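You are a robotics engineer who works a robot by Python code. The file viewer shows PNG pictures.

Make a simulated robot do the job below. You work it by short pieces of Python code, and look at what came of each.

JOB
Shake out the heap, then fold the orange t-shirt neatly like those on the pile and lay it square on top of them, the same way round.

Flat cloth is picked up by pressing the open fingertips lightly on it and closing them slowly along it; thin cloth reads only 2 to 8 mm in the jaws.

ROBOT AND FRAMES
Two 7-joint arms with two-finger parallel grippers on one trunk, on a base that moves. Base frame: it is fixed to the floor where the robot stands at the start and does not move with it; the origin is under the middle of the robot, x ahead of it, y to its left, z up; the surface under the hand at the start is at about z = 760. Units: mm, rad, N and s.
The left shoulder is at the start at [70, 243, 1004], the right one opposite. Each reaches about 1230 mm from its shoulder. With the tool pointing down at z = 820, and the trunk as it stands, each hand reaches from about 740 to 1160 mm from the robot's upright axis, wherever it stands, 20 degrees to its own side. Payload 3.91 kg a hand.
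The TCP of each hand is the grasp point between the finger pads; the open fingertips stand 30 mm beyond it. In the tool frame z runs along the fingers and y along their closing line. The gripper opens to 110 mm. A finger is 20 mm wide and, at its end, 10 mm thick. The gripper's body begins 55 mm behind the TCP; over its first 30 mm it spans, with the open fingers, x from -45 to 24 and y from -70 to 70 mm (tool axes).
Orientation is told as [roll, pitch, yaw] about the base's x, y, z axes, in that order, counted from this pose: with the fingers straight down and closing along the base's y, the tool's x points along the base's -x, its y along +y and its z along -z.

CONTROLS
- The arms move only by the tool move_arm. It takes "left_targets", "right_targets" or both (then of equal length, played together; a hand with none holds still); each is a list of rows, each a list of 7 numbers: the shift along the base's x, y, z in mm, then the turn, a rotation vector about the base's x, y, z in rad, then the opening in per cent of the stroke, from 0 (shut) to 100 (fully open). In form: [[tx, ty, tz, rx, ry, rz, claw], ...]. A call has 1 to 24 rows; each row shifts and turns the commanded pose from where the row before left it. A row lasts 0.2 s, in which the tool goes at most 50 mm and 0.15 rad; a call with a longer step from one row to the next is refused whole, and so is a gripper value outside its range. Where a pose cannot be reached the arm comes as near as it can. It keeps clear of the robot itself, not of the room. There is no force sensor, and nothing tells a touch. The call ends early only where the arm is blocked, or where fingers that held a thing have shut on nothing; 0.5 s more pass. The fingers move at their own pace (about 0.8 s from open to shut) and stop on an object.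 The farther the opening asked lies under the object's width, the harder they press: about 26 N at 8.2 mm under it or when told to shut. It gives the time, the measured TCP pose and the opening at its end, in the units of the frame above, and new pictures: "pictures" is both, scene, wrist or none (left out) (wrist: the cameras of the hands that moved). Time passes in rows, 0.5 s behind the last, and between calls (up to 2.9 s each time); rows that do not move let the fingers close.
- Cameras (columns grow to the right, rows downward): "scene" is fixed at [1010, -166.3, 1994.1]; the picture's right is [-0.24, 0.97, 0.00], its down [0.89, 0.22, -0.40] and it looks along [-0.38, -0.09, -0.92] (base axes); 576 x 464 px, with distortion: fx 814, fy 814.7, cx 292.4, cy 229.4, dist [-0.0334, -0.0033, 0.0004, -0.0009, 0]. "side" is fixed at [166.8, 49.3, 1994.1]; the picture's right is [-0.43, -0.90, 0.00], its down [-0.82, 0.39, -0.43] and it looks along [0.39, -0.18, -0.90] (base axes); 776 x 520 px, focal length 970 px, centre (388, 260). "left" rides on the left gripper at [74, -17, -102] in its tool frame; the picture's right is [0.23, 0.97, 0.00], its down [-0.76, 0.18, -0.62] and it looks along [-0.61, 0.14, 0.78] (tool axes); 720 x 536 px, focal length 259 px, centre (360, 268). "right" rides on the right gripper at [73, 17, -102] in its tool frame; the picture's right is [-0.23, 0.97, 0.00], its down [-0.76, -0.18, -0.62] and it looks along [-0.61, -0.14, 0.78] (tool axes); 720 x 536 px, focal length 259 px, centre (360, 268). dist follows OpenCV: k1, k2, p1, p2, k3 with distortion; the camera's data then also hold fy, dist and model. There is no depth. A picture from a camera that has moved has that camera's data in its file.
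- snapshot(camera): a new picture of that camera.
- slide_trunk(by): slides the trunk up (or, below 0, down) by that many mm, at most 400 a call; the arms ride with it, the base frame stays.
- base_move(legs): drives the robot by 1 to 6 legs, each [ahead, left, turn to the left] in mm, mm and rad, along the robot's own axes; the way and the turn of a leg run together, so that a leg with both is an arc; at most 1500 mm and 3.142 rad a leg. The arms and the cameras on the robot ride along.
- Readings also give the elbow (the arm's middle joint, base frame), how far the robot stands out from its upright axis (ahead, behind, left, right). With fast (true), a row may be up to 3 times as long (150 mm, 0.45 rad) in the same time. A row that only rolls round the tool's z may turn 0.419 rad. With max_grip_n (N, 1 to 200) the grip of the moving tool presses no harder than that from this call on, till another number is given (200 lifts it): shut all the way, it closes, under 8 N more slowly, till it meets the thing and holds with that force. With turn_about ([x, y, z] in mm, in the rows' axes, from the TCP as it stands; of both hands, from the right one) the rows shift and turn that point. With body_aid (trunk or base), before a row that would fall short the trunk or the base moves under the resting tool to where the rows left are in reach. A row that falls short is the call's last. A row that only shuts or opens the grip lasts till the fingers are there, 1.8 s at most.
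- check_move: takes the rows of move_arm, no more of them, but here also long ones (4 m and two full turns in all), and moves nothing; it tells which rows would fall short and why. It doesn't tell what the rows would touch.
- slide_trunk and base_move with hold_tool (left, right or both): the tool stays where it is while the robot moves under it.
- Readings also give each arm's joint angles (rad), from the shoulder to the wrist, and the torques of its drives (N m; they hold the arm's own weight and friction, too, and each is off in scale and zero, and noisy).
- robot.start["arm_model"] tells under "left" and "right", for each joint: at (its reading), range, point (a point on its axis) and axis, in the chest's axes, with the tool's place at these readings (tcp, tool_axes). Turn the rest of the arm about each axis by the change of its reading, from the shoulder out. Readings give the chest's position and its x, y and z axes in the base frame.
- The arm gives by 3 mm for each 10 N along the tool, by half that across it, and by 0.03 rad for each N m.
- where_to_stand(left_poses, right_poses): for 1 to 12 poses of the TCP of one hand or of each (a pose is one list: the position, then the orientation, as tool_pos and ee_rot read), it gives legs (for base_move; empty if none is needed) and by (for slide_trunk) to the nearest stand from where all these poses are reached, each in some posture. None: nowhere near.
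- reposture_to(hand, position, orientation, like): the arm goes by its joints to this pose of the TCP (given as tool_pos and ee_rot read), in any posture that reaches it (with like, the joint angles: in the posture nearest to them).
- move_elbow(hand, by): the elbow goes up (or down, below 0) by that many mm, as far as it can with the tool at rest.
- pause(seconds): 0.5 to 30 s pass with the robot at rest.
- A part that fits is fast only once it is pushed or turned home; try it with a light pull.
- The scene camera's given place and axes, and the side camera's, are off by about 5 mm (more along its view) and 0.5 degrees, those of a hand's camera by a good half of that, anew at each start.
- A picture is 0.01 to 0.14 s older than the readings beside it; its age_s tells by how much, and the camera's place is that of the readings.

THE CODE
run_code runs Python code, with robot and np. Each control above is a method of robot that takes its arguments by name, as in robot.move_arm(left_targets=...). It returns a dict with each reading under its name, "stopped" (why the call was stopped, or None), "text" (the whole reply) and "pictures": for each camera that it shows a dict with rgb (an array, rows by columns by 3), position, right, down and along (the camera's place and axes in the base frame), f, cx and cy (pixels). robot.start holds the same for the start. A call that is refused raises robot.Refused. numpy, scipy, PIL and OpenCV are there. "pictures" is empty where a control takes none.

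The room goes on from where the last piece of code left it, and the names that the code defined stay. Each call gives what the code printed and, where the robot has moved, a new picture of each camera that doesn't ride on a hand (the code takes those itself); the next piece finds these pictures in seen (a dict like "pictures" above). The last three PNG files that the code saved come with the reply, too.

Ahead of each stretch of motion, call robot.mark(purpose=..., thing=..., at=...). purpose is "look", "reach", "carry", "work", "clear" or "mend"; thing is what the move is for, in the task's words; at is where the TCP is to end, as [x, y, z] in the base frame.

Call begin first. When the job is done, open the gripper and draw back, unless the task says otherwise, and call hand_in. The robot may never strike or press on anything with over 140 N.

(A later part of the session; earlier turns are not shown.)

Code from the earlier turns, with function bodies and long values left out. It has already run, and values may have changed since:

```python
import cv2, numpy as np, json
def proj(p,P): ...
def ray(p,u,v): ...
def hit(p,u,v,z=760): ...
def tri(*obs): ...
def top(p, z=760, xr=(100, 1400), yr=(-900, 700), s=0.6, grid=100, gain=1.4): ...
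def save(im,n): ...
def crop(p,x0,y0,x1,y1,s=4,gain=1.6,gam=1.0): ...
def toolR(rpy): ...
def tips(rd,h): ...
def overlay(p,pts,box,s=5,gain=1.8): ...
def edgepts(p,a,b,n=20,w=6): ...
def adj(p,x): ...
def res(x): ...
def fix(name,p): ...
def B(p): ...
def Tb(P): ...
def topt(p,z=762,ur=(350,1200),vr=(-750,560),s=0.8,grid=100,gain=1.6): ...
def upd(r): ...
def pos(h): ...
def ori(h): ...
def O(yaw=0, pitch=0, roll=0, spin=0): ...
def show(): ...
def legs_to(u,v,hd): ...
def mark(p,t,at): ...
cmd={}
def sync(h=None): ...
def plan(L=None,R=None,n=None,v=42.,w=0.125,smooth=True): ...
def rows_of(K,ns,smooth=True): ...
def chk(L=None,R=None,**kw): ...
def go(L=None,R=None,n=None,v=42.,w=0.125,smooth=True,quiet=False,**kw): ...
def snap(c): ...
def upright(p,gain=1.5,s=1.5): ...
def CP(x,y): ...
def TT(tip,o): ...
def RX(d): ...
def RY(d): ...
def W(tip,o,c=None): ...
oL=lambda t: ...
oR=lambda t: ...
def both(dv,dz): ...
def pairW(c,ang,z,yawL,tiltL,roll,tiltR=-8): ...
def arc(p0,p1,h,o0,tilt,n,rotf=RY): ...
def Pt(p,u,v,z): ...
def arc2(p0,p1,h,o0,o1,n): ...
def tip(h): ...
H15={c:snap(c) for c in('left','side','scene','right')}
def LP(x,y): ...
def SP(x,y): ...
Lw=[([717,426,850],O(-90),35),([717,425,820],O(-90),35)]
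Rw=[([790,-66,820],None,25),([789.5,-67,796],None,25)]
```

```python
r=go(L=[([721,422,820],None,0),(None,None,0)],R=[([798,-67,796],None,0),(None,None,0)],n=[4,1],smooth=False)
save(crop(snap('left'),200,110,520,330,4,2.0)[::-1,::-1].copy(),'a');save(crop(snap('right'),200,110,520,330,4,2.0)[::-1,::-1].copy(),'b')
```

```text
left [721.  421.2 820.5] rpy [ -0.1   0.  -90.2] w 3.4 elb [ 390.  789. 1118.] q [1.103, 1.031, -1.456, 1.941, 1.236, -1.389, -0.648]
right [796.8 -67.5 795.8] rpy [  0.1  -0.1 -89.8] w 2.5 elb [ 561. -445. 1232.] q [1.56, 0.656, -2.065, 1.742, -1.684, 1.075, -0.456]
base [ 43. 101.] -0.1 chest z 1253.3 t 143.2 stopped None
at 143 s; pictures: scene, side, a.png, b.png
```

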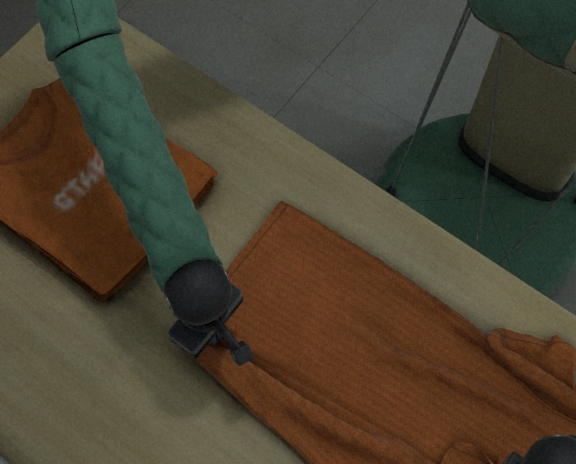

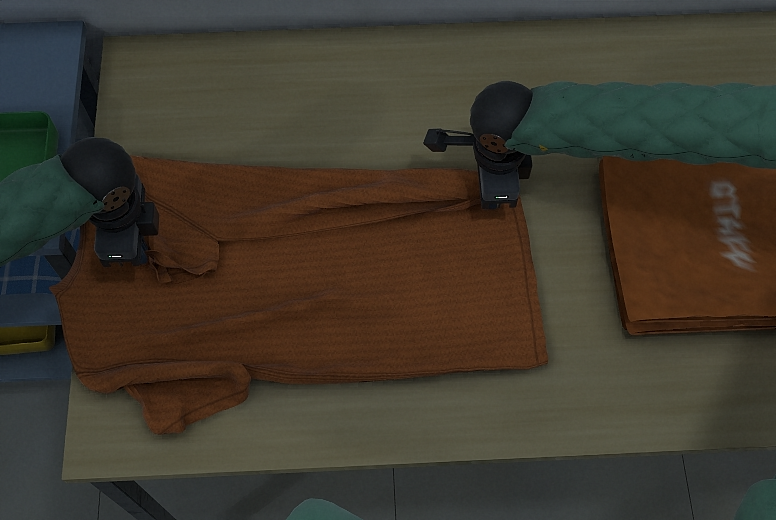

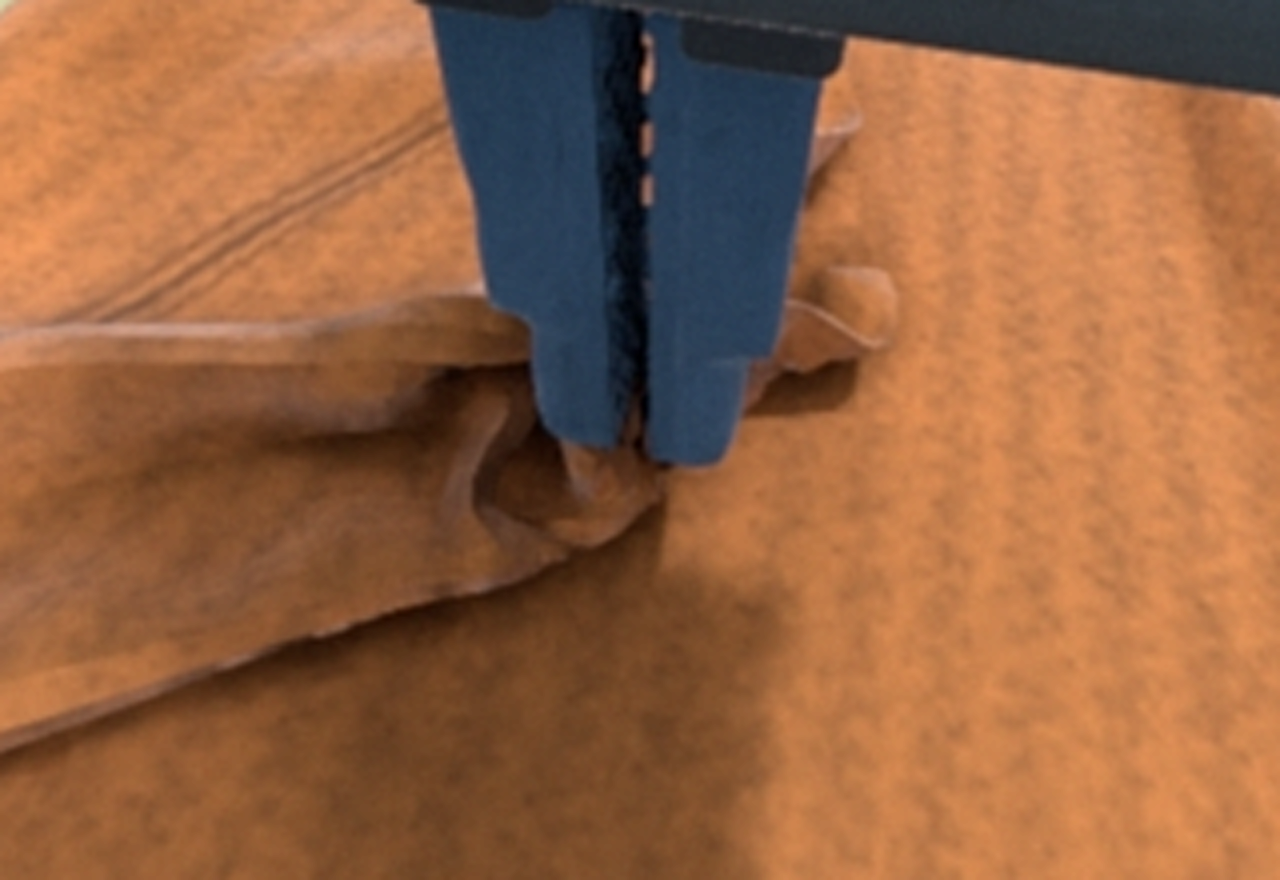

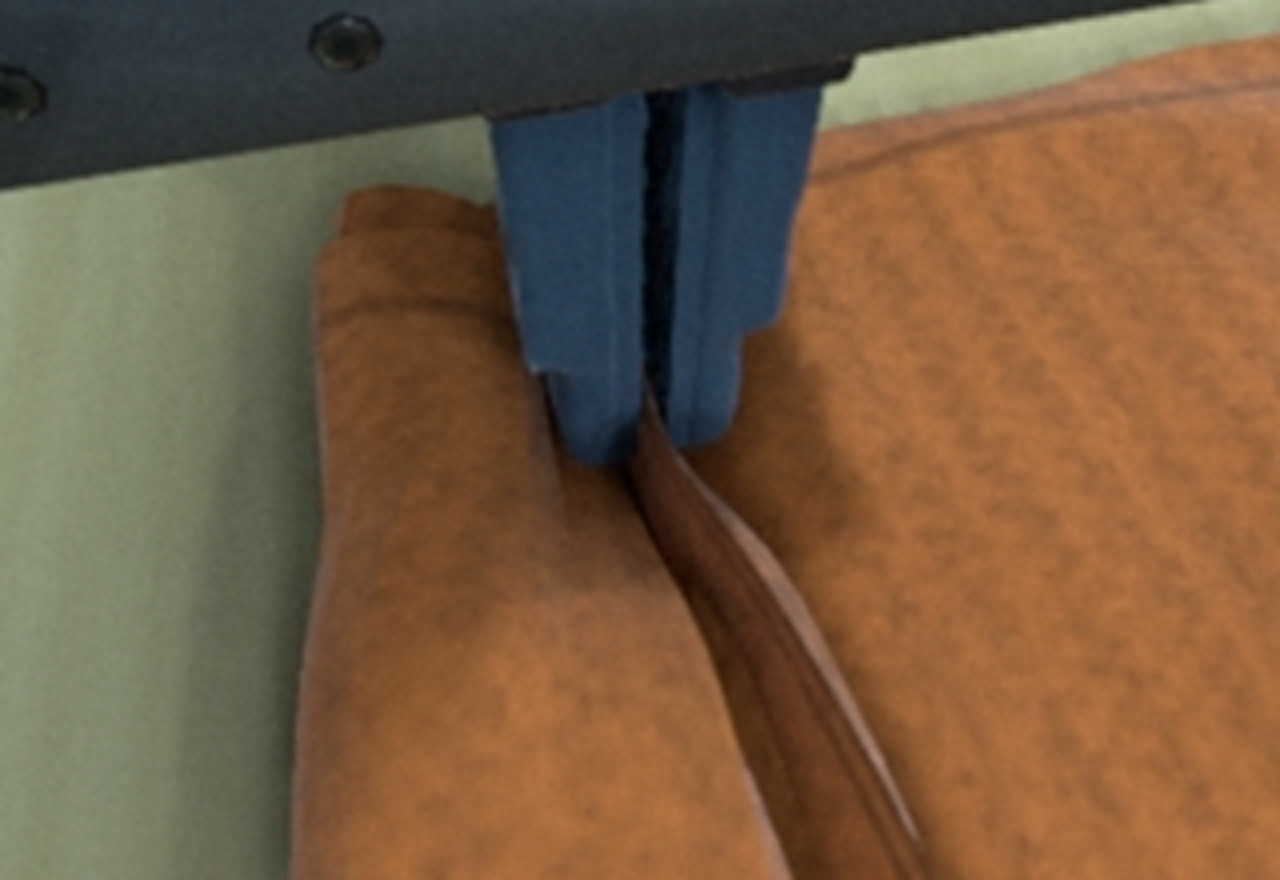

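```python
Lw=arc2(tip('left'),[1048,398,845],150,cmd['left'][1],RY(15)*O(-90),16)
Rw=arc2(tip('right'),[992,-103,779],85,cmd['right'][1],O(-90),16)
c=chk(L=Lw,R=Rw,n=[1]*16)
if 'every row' in c['text']:
    mark('mend','orange t-shirt',Lw[-1][0])
    r=go(L=Lw,R=Rw,n=[1]*16,smooth=False)
H16={c:snap(c) for c in('left','side','scene','right')}
save(topt(H16['side'],766,(480,1130),(-180,560),1.5,50,2.0),'a');save(upright(H16['left']),'b');save(upright(H16['right']),'c')
```

```text
check 16 [1, 1, 1, 1, 1, 1, 1, 1, 1, 1, 1, 1, 1, 1, 1, 1] every row is in reach
left [1040.   396.7  875.2] rpy [ 14.8   0.2 -90.3] w 3.2 elb [ 546.  641. 1123.] q [1.265, 0.649, -1.395, 1.25, 1.185, -1.264, -0.955]
right [ 991.  -104.6  807.8] rpy [  0.2  -0.1 -89.8] w 2.5 elb [ 603. -368. 1209.] q [1.511, 0.496, -1.974, 1.201, -1.47, 1.14, -0.878]
base [ 43. 101.] -0.1 chest z 1252.0 t 147.0 stopped None
at 147 s; pictures: scene, side, a.png, b.png, c.png
```

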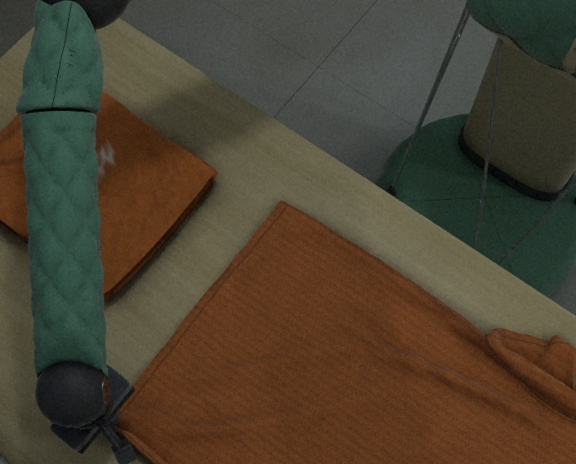

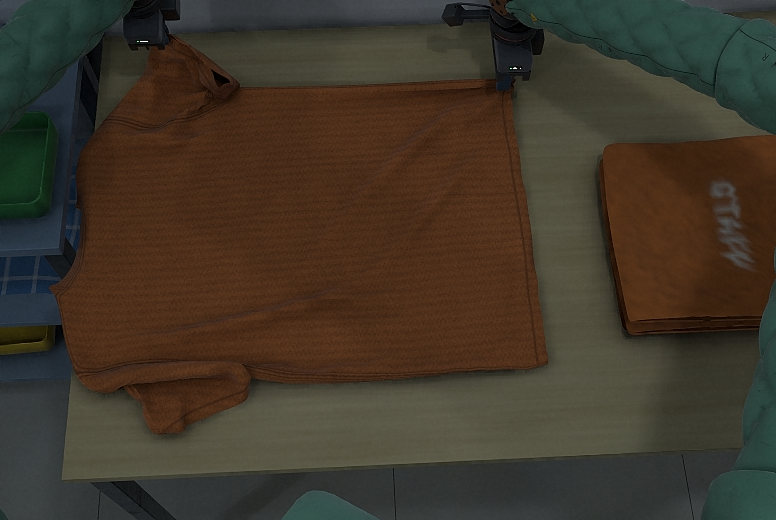

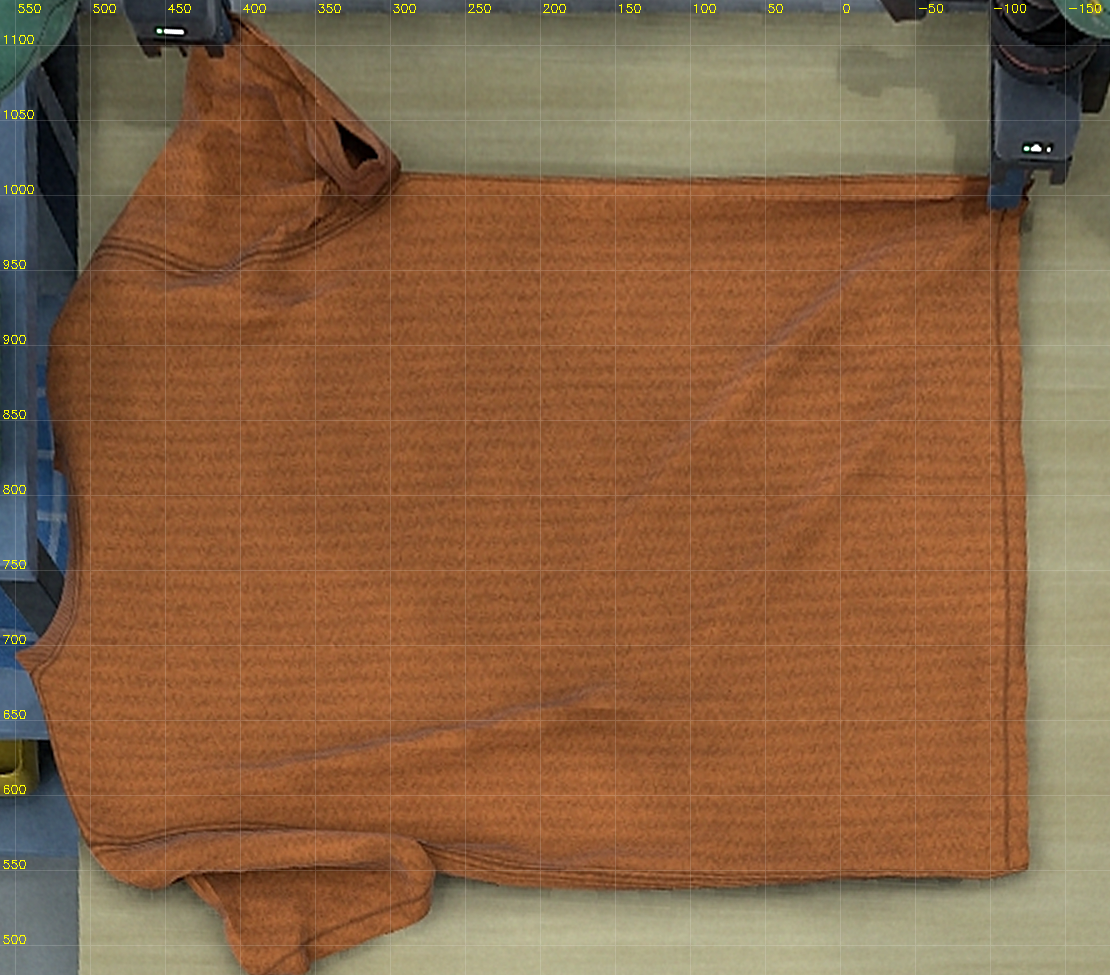

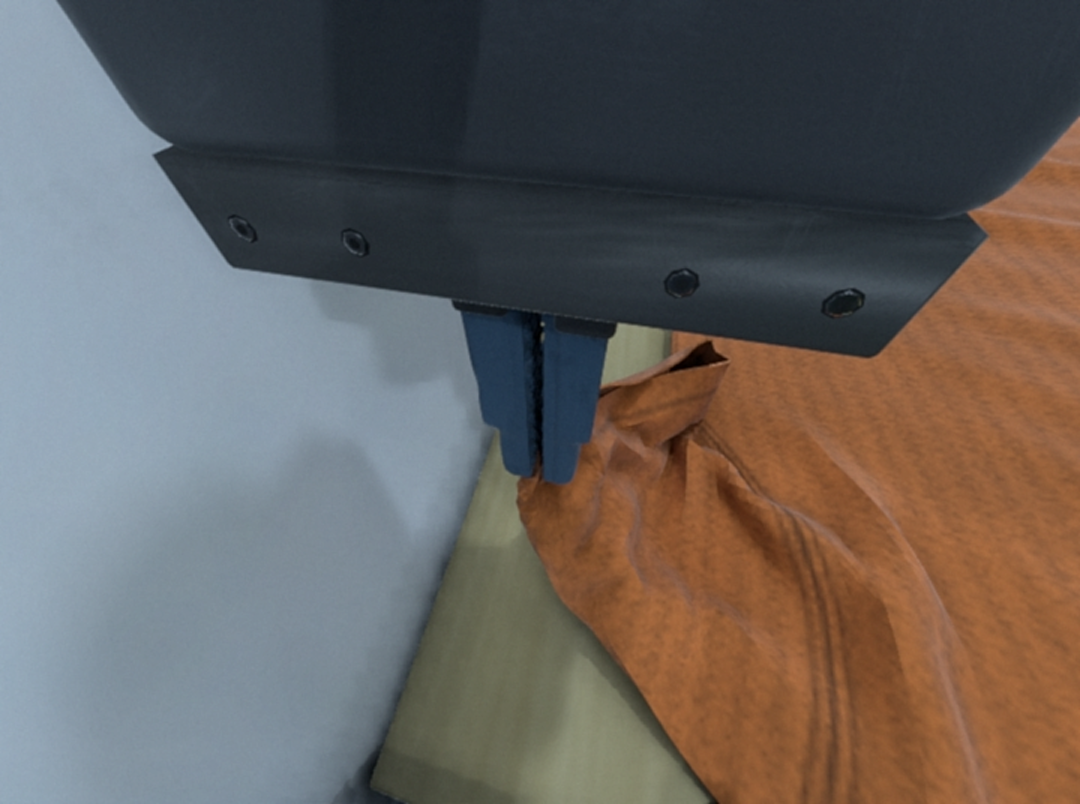

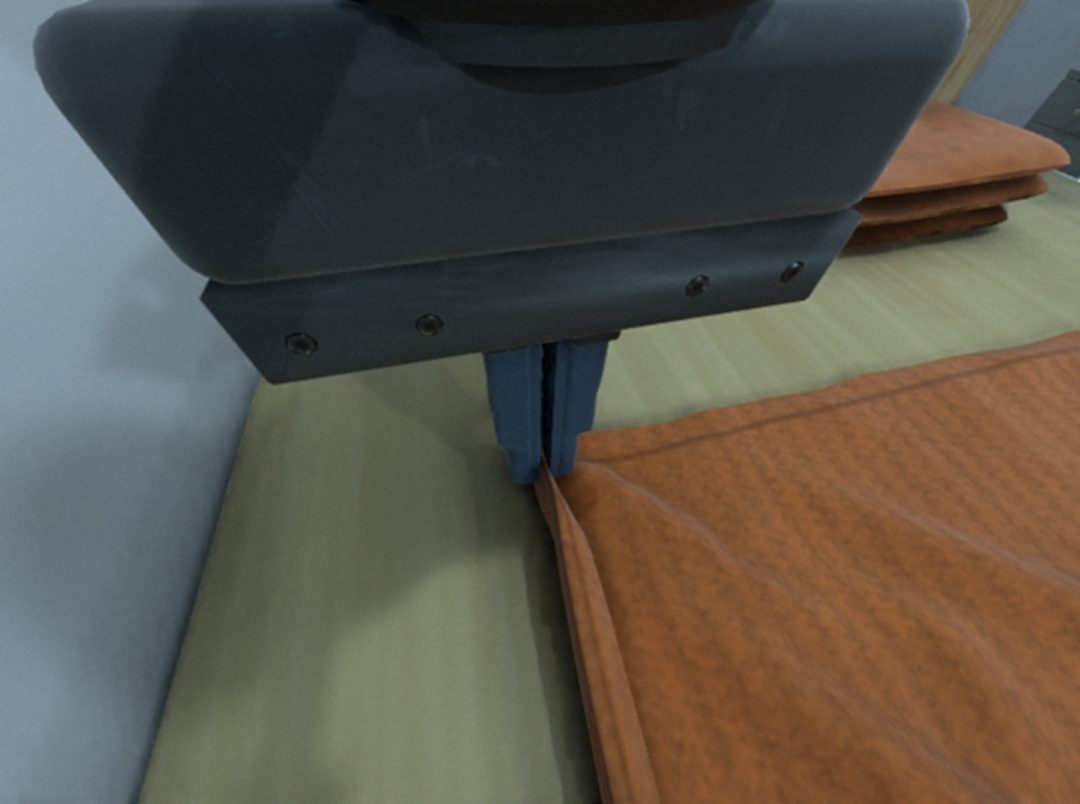

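```python
Lw=arc2(tip('left'),[735,405,784],100,cmd['left'][1],RY(32)*O(-90),16)
Rw=arc2(tip('right'),[824,-104,780],55,cmd['right'][1],RY(30)*O(-90),16)
c=chk(L=Lw,R=Rw,n=[1]*16)
if 'every row' in c['text']:
    mark('work','orange t-shirt',Lw[-1][0])
    r=go(L=Lw,R=Rw,n=[1]*16,smooth=False)
H17={c:snap(c) for c in('left','side','scene','right')}
save(topt(H17['side'],770,(480,1000),(-180,560),1.5,50,2.0),'a');save(upright(H17['left']),'b');save(upright(H17['right']),'c')
```

```text
check 16 [1, 1, 1, 1, 1, 1, 1, 1, 1, 1, 1, 1, 1, 1, 1, 1] every row is in reach
left [718.7 403.6 809.6] rpy [ 32.    0.1 -90. ] w 3.2 elb [ 345.  809. 1101.] q [0.977, 1.098, -1.47, 2.124, 0.562, -1.119, -0.323]
right [ 808.5 -105.6  804.4] rpy [ 29.9  -0.1 -89.7] w 2.5 elb [ 518. -499. 1224.] q [1.543, 0.782, -2.101, 1.925, -2.417, 0.958, -0.031]
base [ 43. 101.] -0.1 chest z 1253.1 t 151.0 stopped None
at 151 s; pictures: scene, side, a.png, b.png, c.png
```

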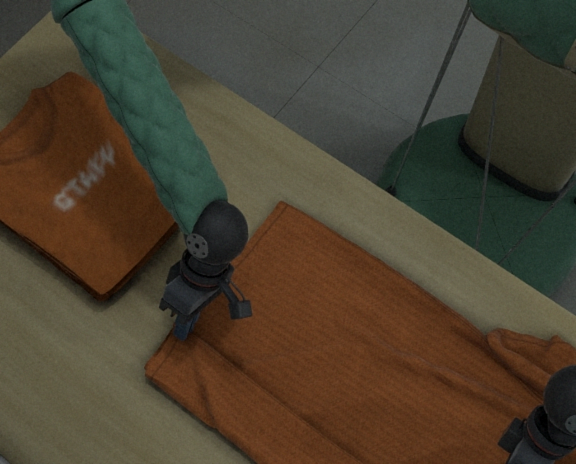

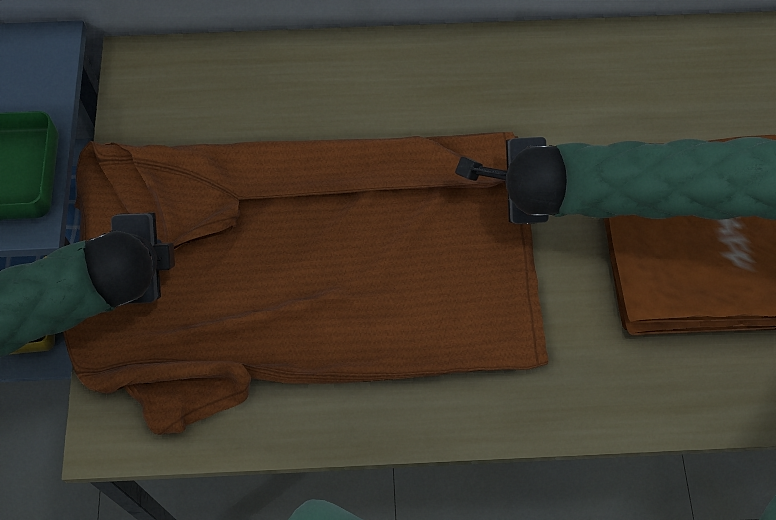

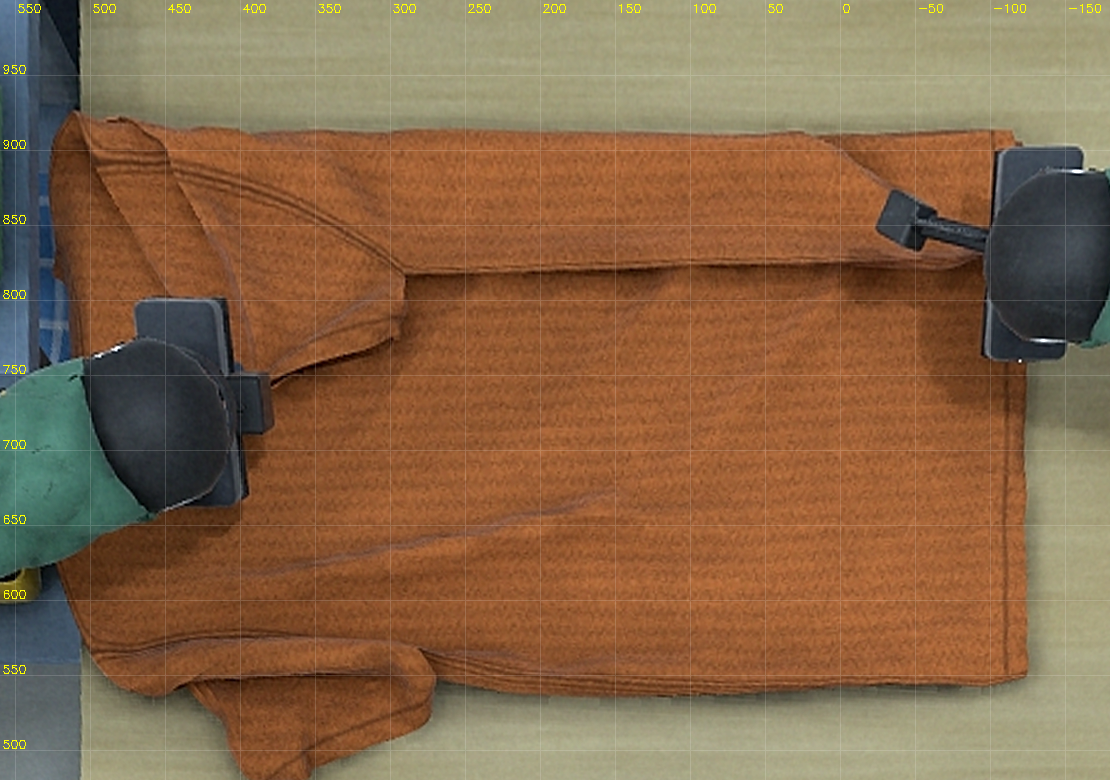

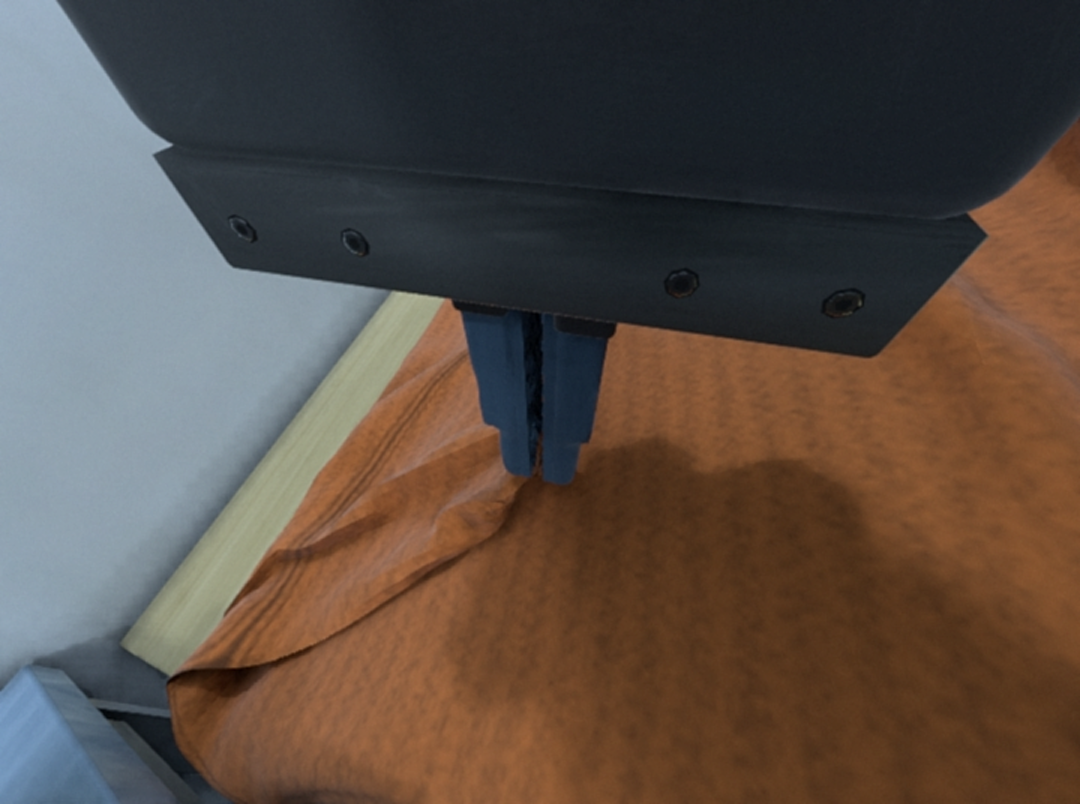

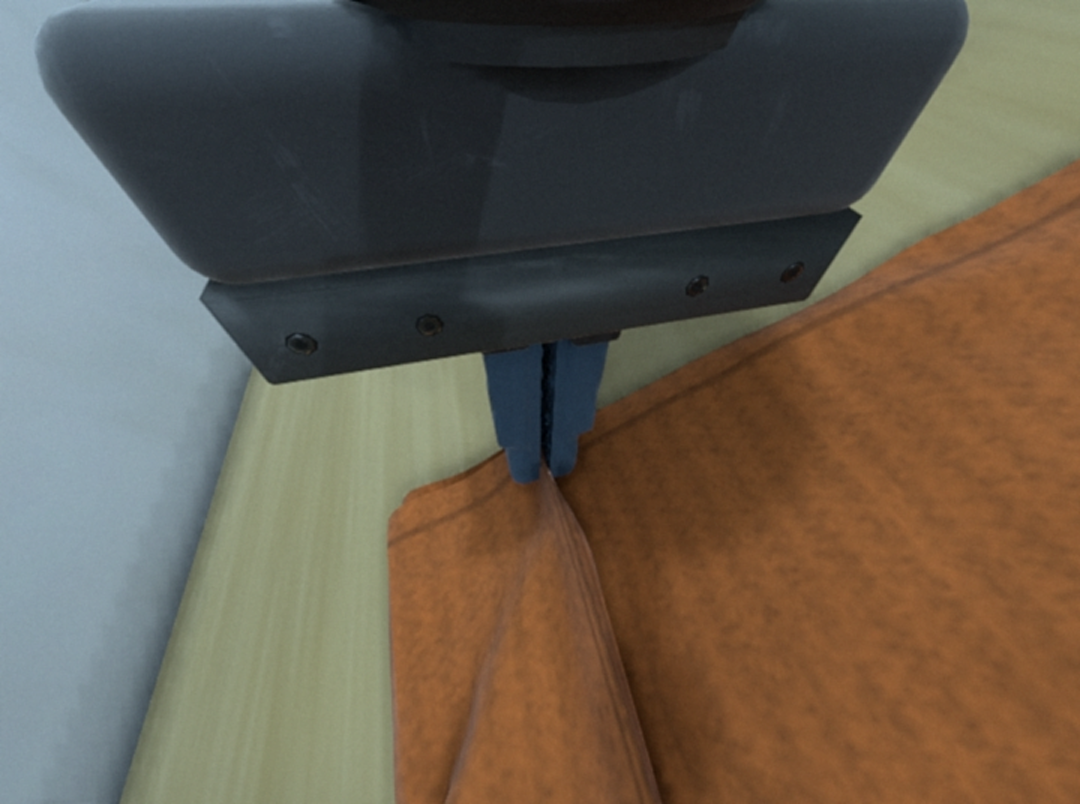

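```python
mark('work','orange t-shirt',cmd['left'][0]+[-23,-14,0])
r=go(L=[(cmd['left'][0]+[-23,-14,-1],None,0)],R=[(cmd['right'][0]+[-11,0,-1],None,0)],n=[3])
H17={c:snap(c) for c in('left','side','scene','right')}
save(topt(H17['side'],770,(480,1000),(-180,560),1.5,50,2.0),'a');save(upright(H17['left']),'b')
```

```text
left [696.3 389.7 809.2] rpy [ 31.9   0.1 -90. ] w 3.2 elb [ 342.  808. 1096.] q [0.958, 1.098, -1.471, 2.169, 0.529, -1.154, -0.286]
right [ 797.1 -105.5  804.1] rpy [ 29.9  -0.1 -89.7] w 2.5 elb [ 514. -503. 1222.] q [1.538, 0.792, -2.1, 1.95, -2.433, 0.972, -0.019]
base [ 43. 101.] -0.1 chest z 1253.1 t 153.0 stopped None
at 153 s; pictures: scene, side, a.png, b.png
```

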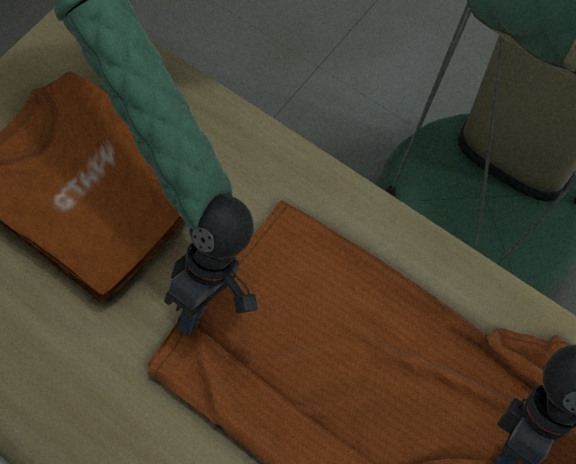

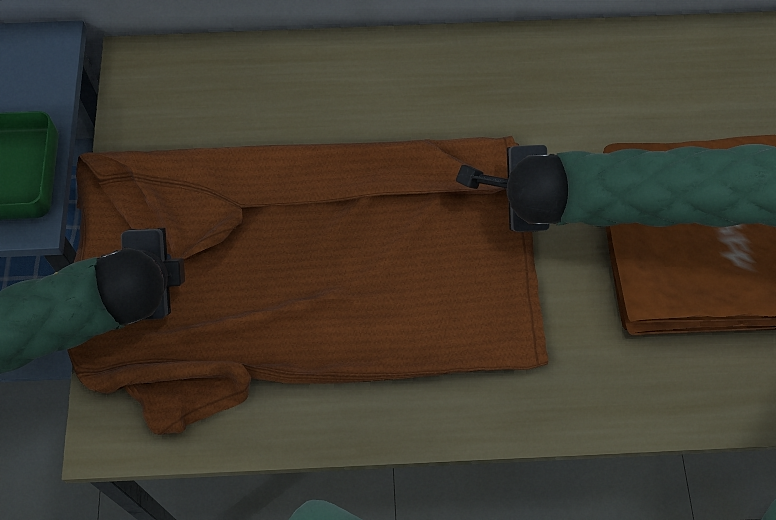

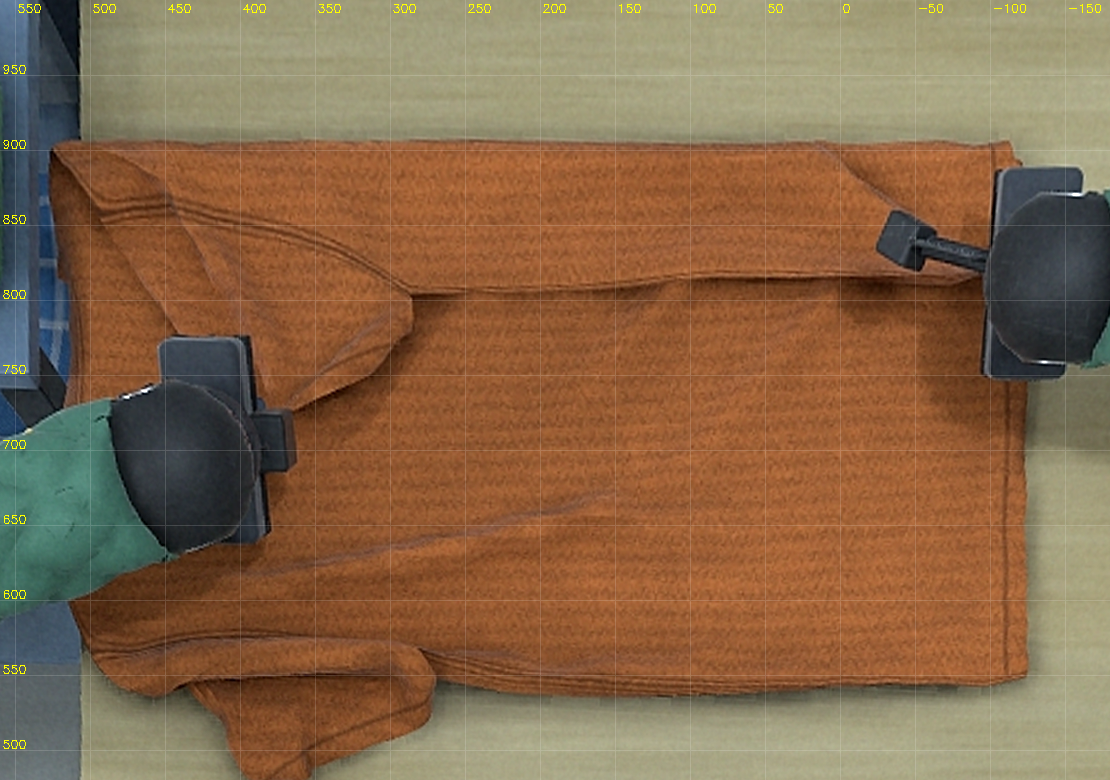

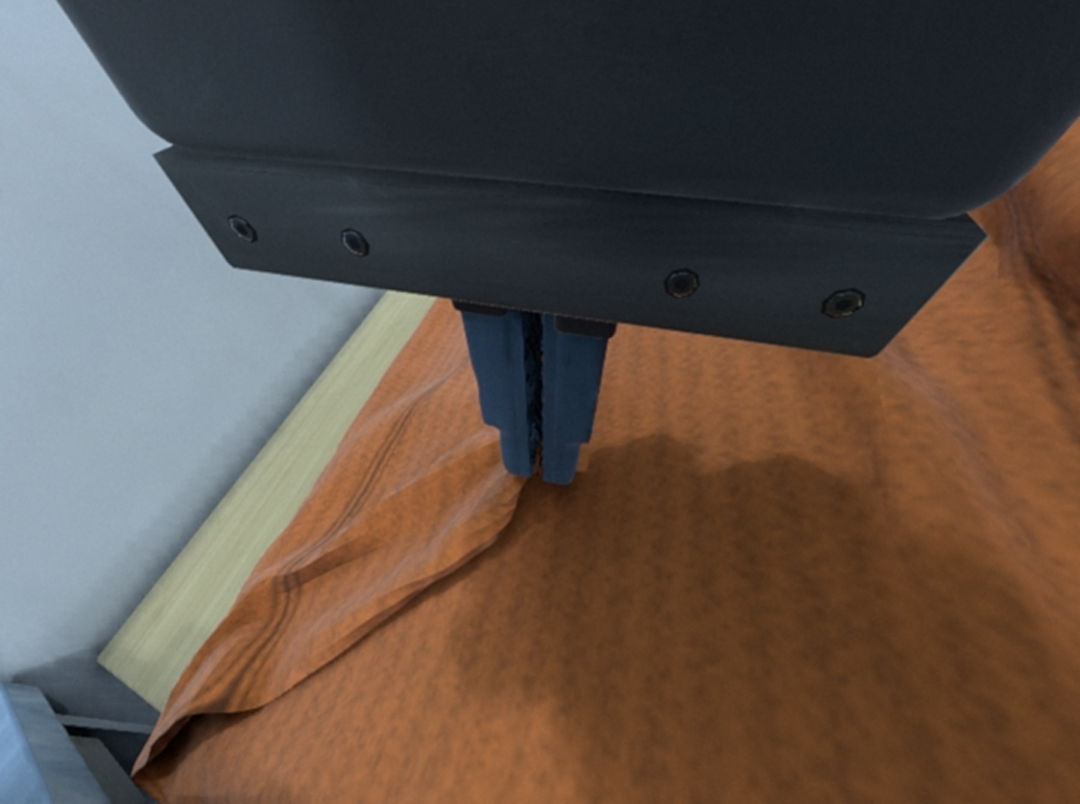

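```python
l=cmd['left'][0].copy();q=cmd['right'][0].copy()
mark('clear','orange t-shirt',l+[-25,0,25])
r=go(L=[(l+[-2,0,1],None,22),(l+[-22,0,26],None,28)],R=[(q+[-2,0,1],None,22),(q+[-22,0,26],None,28)],n=[2,2],smooth=False,quiet=True)
Lw=[([580,382,860],RY(14)*O(-90),38),([488,380,845],O(-90),38)]
Rw=[([660,-98,860],RY(14)*O(-90),34),([551,-96,835],O(-90),34)]
mark('reach','orange t-shirt',[488,380,845])
r=go(L=Lw,R=Rw)
H18={c:snap(c) for c in('left','side','scene','right')}
save(topt(H18['side'],770,(420,1000),(-180,560),1.5,50,2.0),'a');save(upright(H18['left']),'b')
save(np.hstack([topt(H18['left'],772,(420,640),(240,460),3,25),topt(H18['right'],765,(420,640),(-170,0),3,25)]),'c')
```

```text
left [488.3 379.  846.1] rpy [ -0.1  -0.1 -90.1] w 41.5 elb [ 303.  837. 1134.] q [1.002, 1.21, -1.522, 2.443, 1.061, -1.415, -0.305]
right [550.7 -96.9 834.8] rpy [  0.2   0.  -89.6] w 38.6 elb [ 476. -543. 1248.] q [1.611, 0.894, -2.169, 2.314, -1.97, 1.143, -0.075]
base [ 43. 101.] -0.1 chest z 1253.4 t 156.1 stopped None
at 156 s; pictures: scene, side, a.png, b.png, c.png
```

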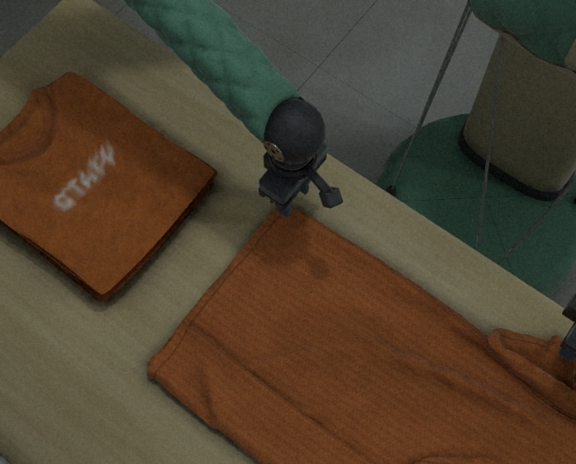

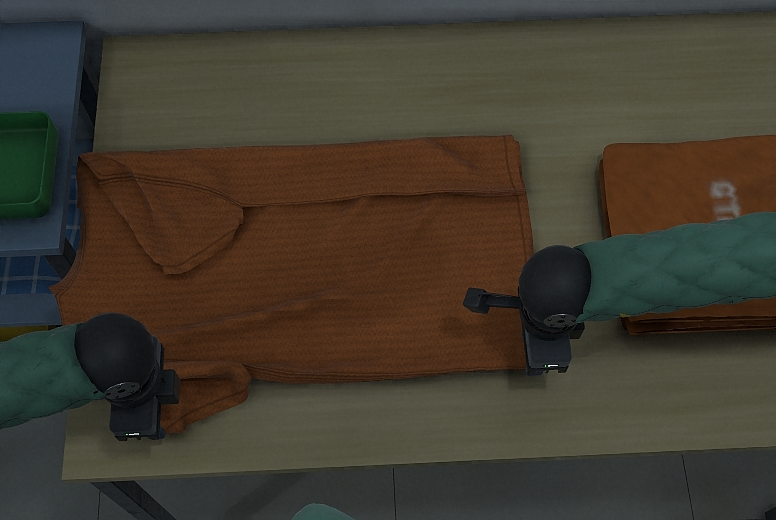

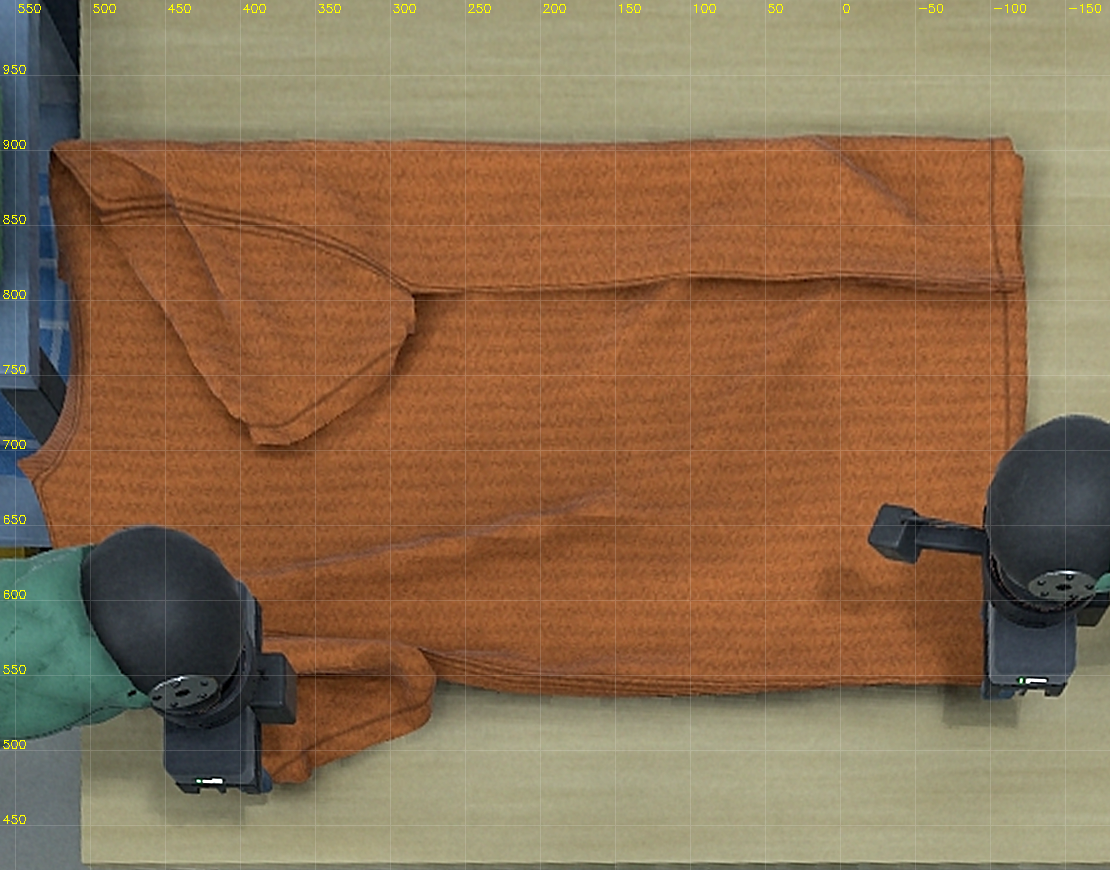

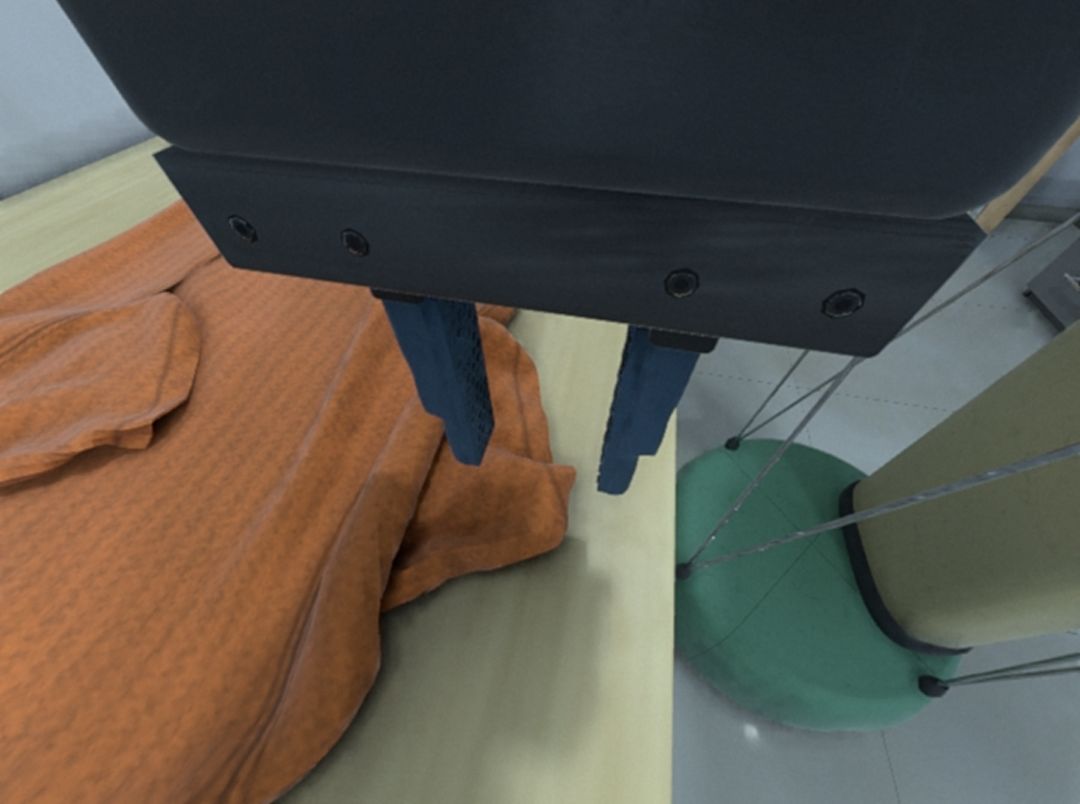

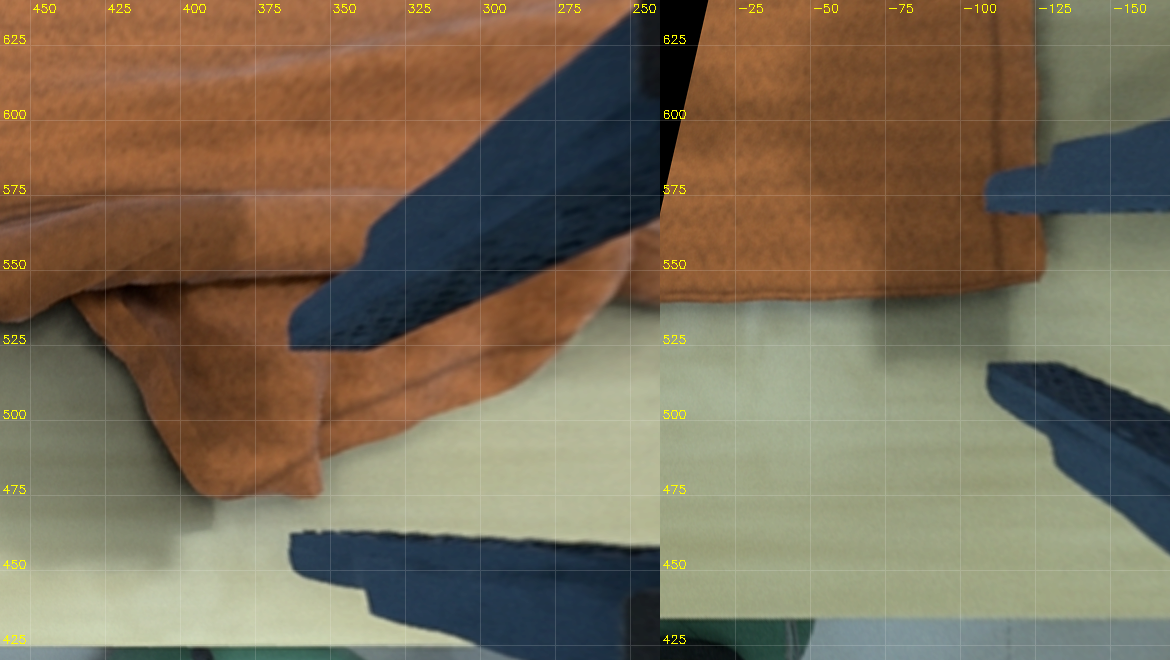

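```python
mark('reach','orange t-shirt',[483,379,791])
r=go(L=[([483,380,790],None,31)],R=[([552,-99,790.5],None,33)],n=[3])
save(crop(snap('left'),200,110,520,330,4,2.0)[::-1,::-1].copy(),'a')
mark('work','orange t-shirt',[493,379,791])
r=go(L=[([493,380,790],None,0),(None,None,0)],R=[([564,-99,790.5],None,0),(None,None,0)],n=[5,1],smooth=False)
save(crop(snap('left'),200,110,520,330,4,2.0)[::-1,::-1].copy(),'b');save(crop(snap('right'),200,110,520,330,4,2.0)[::-1,::-1].copy(),'c')
```

```text
left [482.9 379.  792.9] rpy [  0.2   0.  -90.1] w 34.6 elb [ 304.  831. 1112.] q [0.927, 1.183, -1.56, 2.388, 0.958, -1.358, -0.302]
right [ 550.9 -100.3  792. ] rpy [  0.4   0.  -89.6] w 35.5 elb [ 482. -536. 1225.] q [1.55, 0.874, -2.196, 2.265, -2.04, 1.103, -0.065]
base [ 43. 101.] -0.1 chest z 1254.1 t 157.2 stopped None
left [492.3 378.7 793. ] rpy [  0.    0.1 -90.2] w 7.4 elb [ 308.  828. 1110.] q [0.934, 1.173, -1.553, 2.37, 0.976, -1.363, -0.316]
right [ 562.7 -100.   792.1] rpy [  0.   -0.1 -89.7] w 6.5 elb [ 485. -534. 1226.] q [1.553, 0.867, -2.185, 2.241, -2.011, 1.1, -0.091]
base [ 43. 101.] -0.1 chest z 1253.7 t 158.6 stopped None
at 159 s; pictures: scene, side, a.png, b.png, c.png
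```

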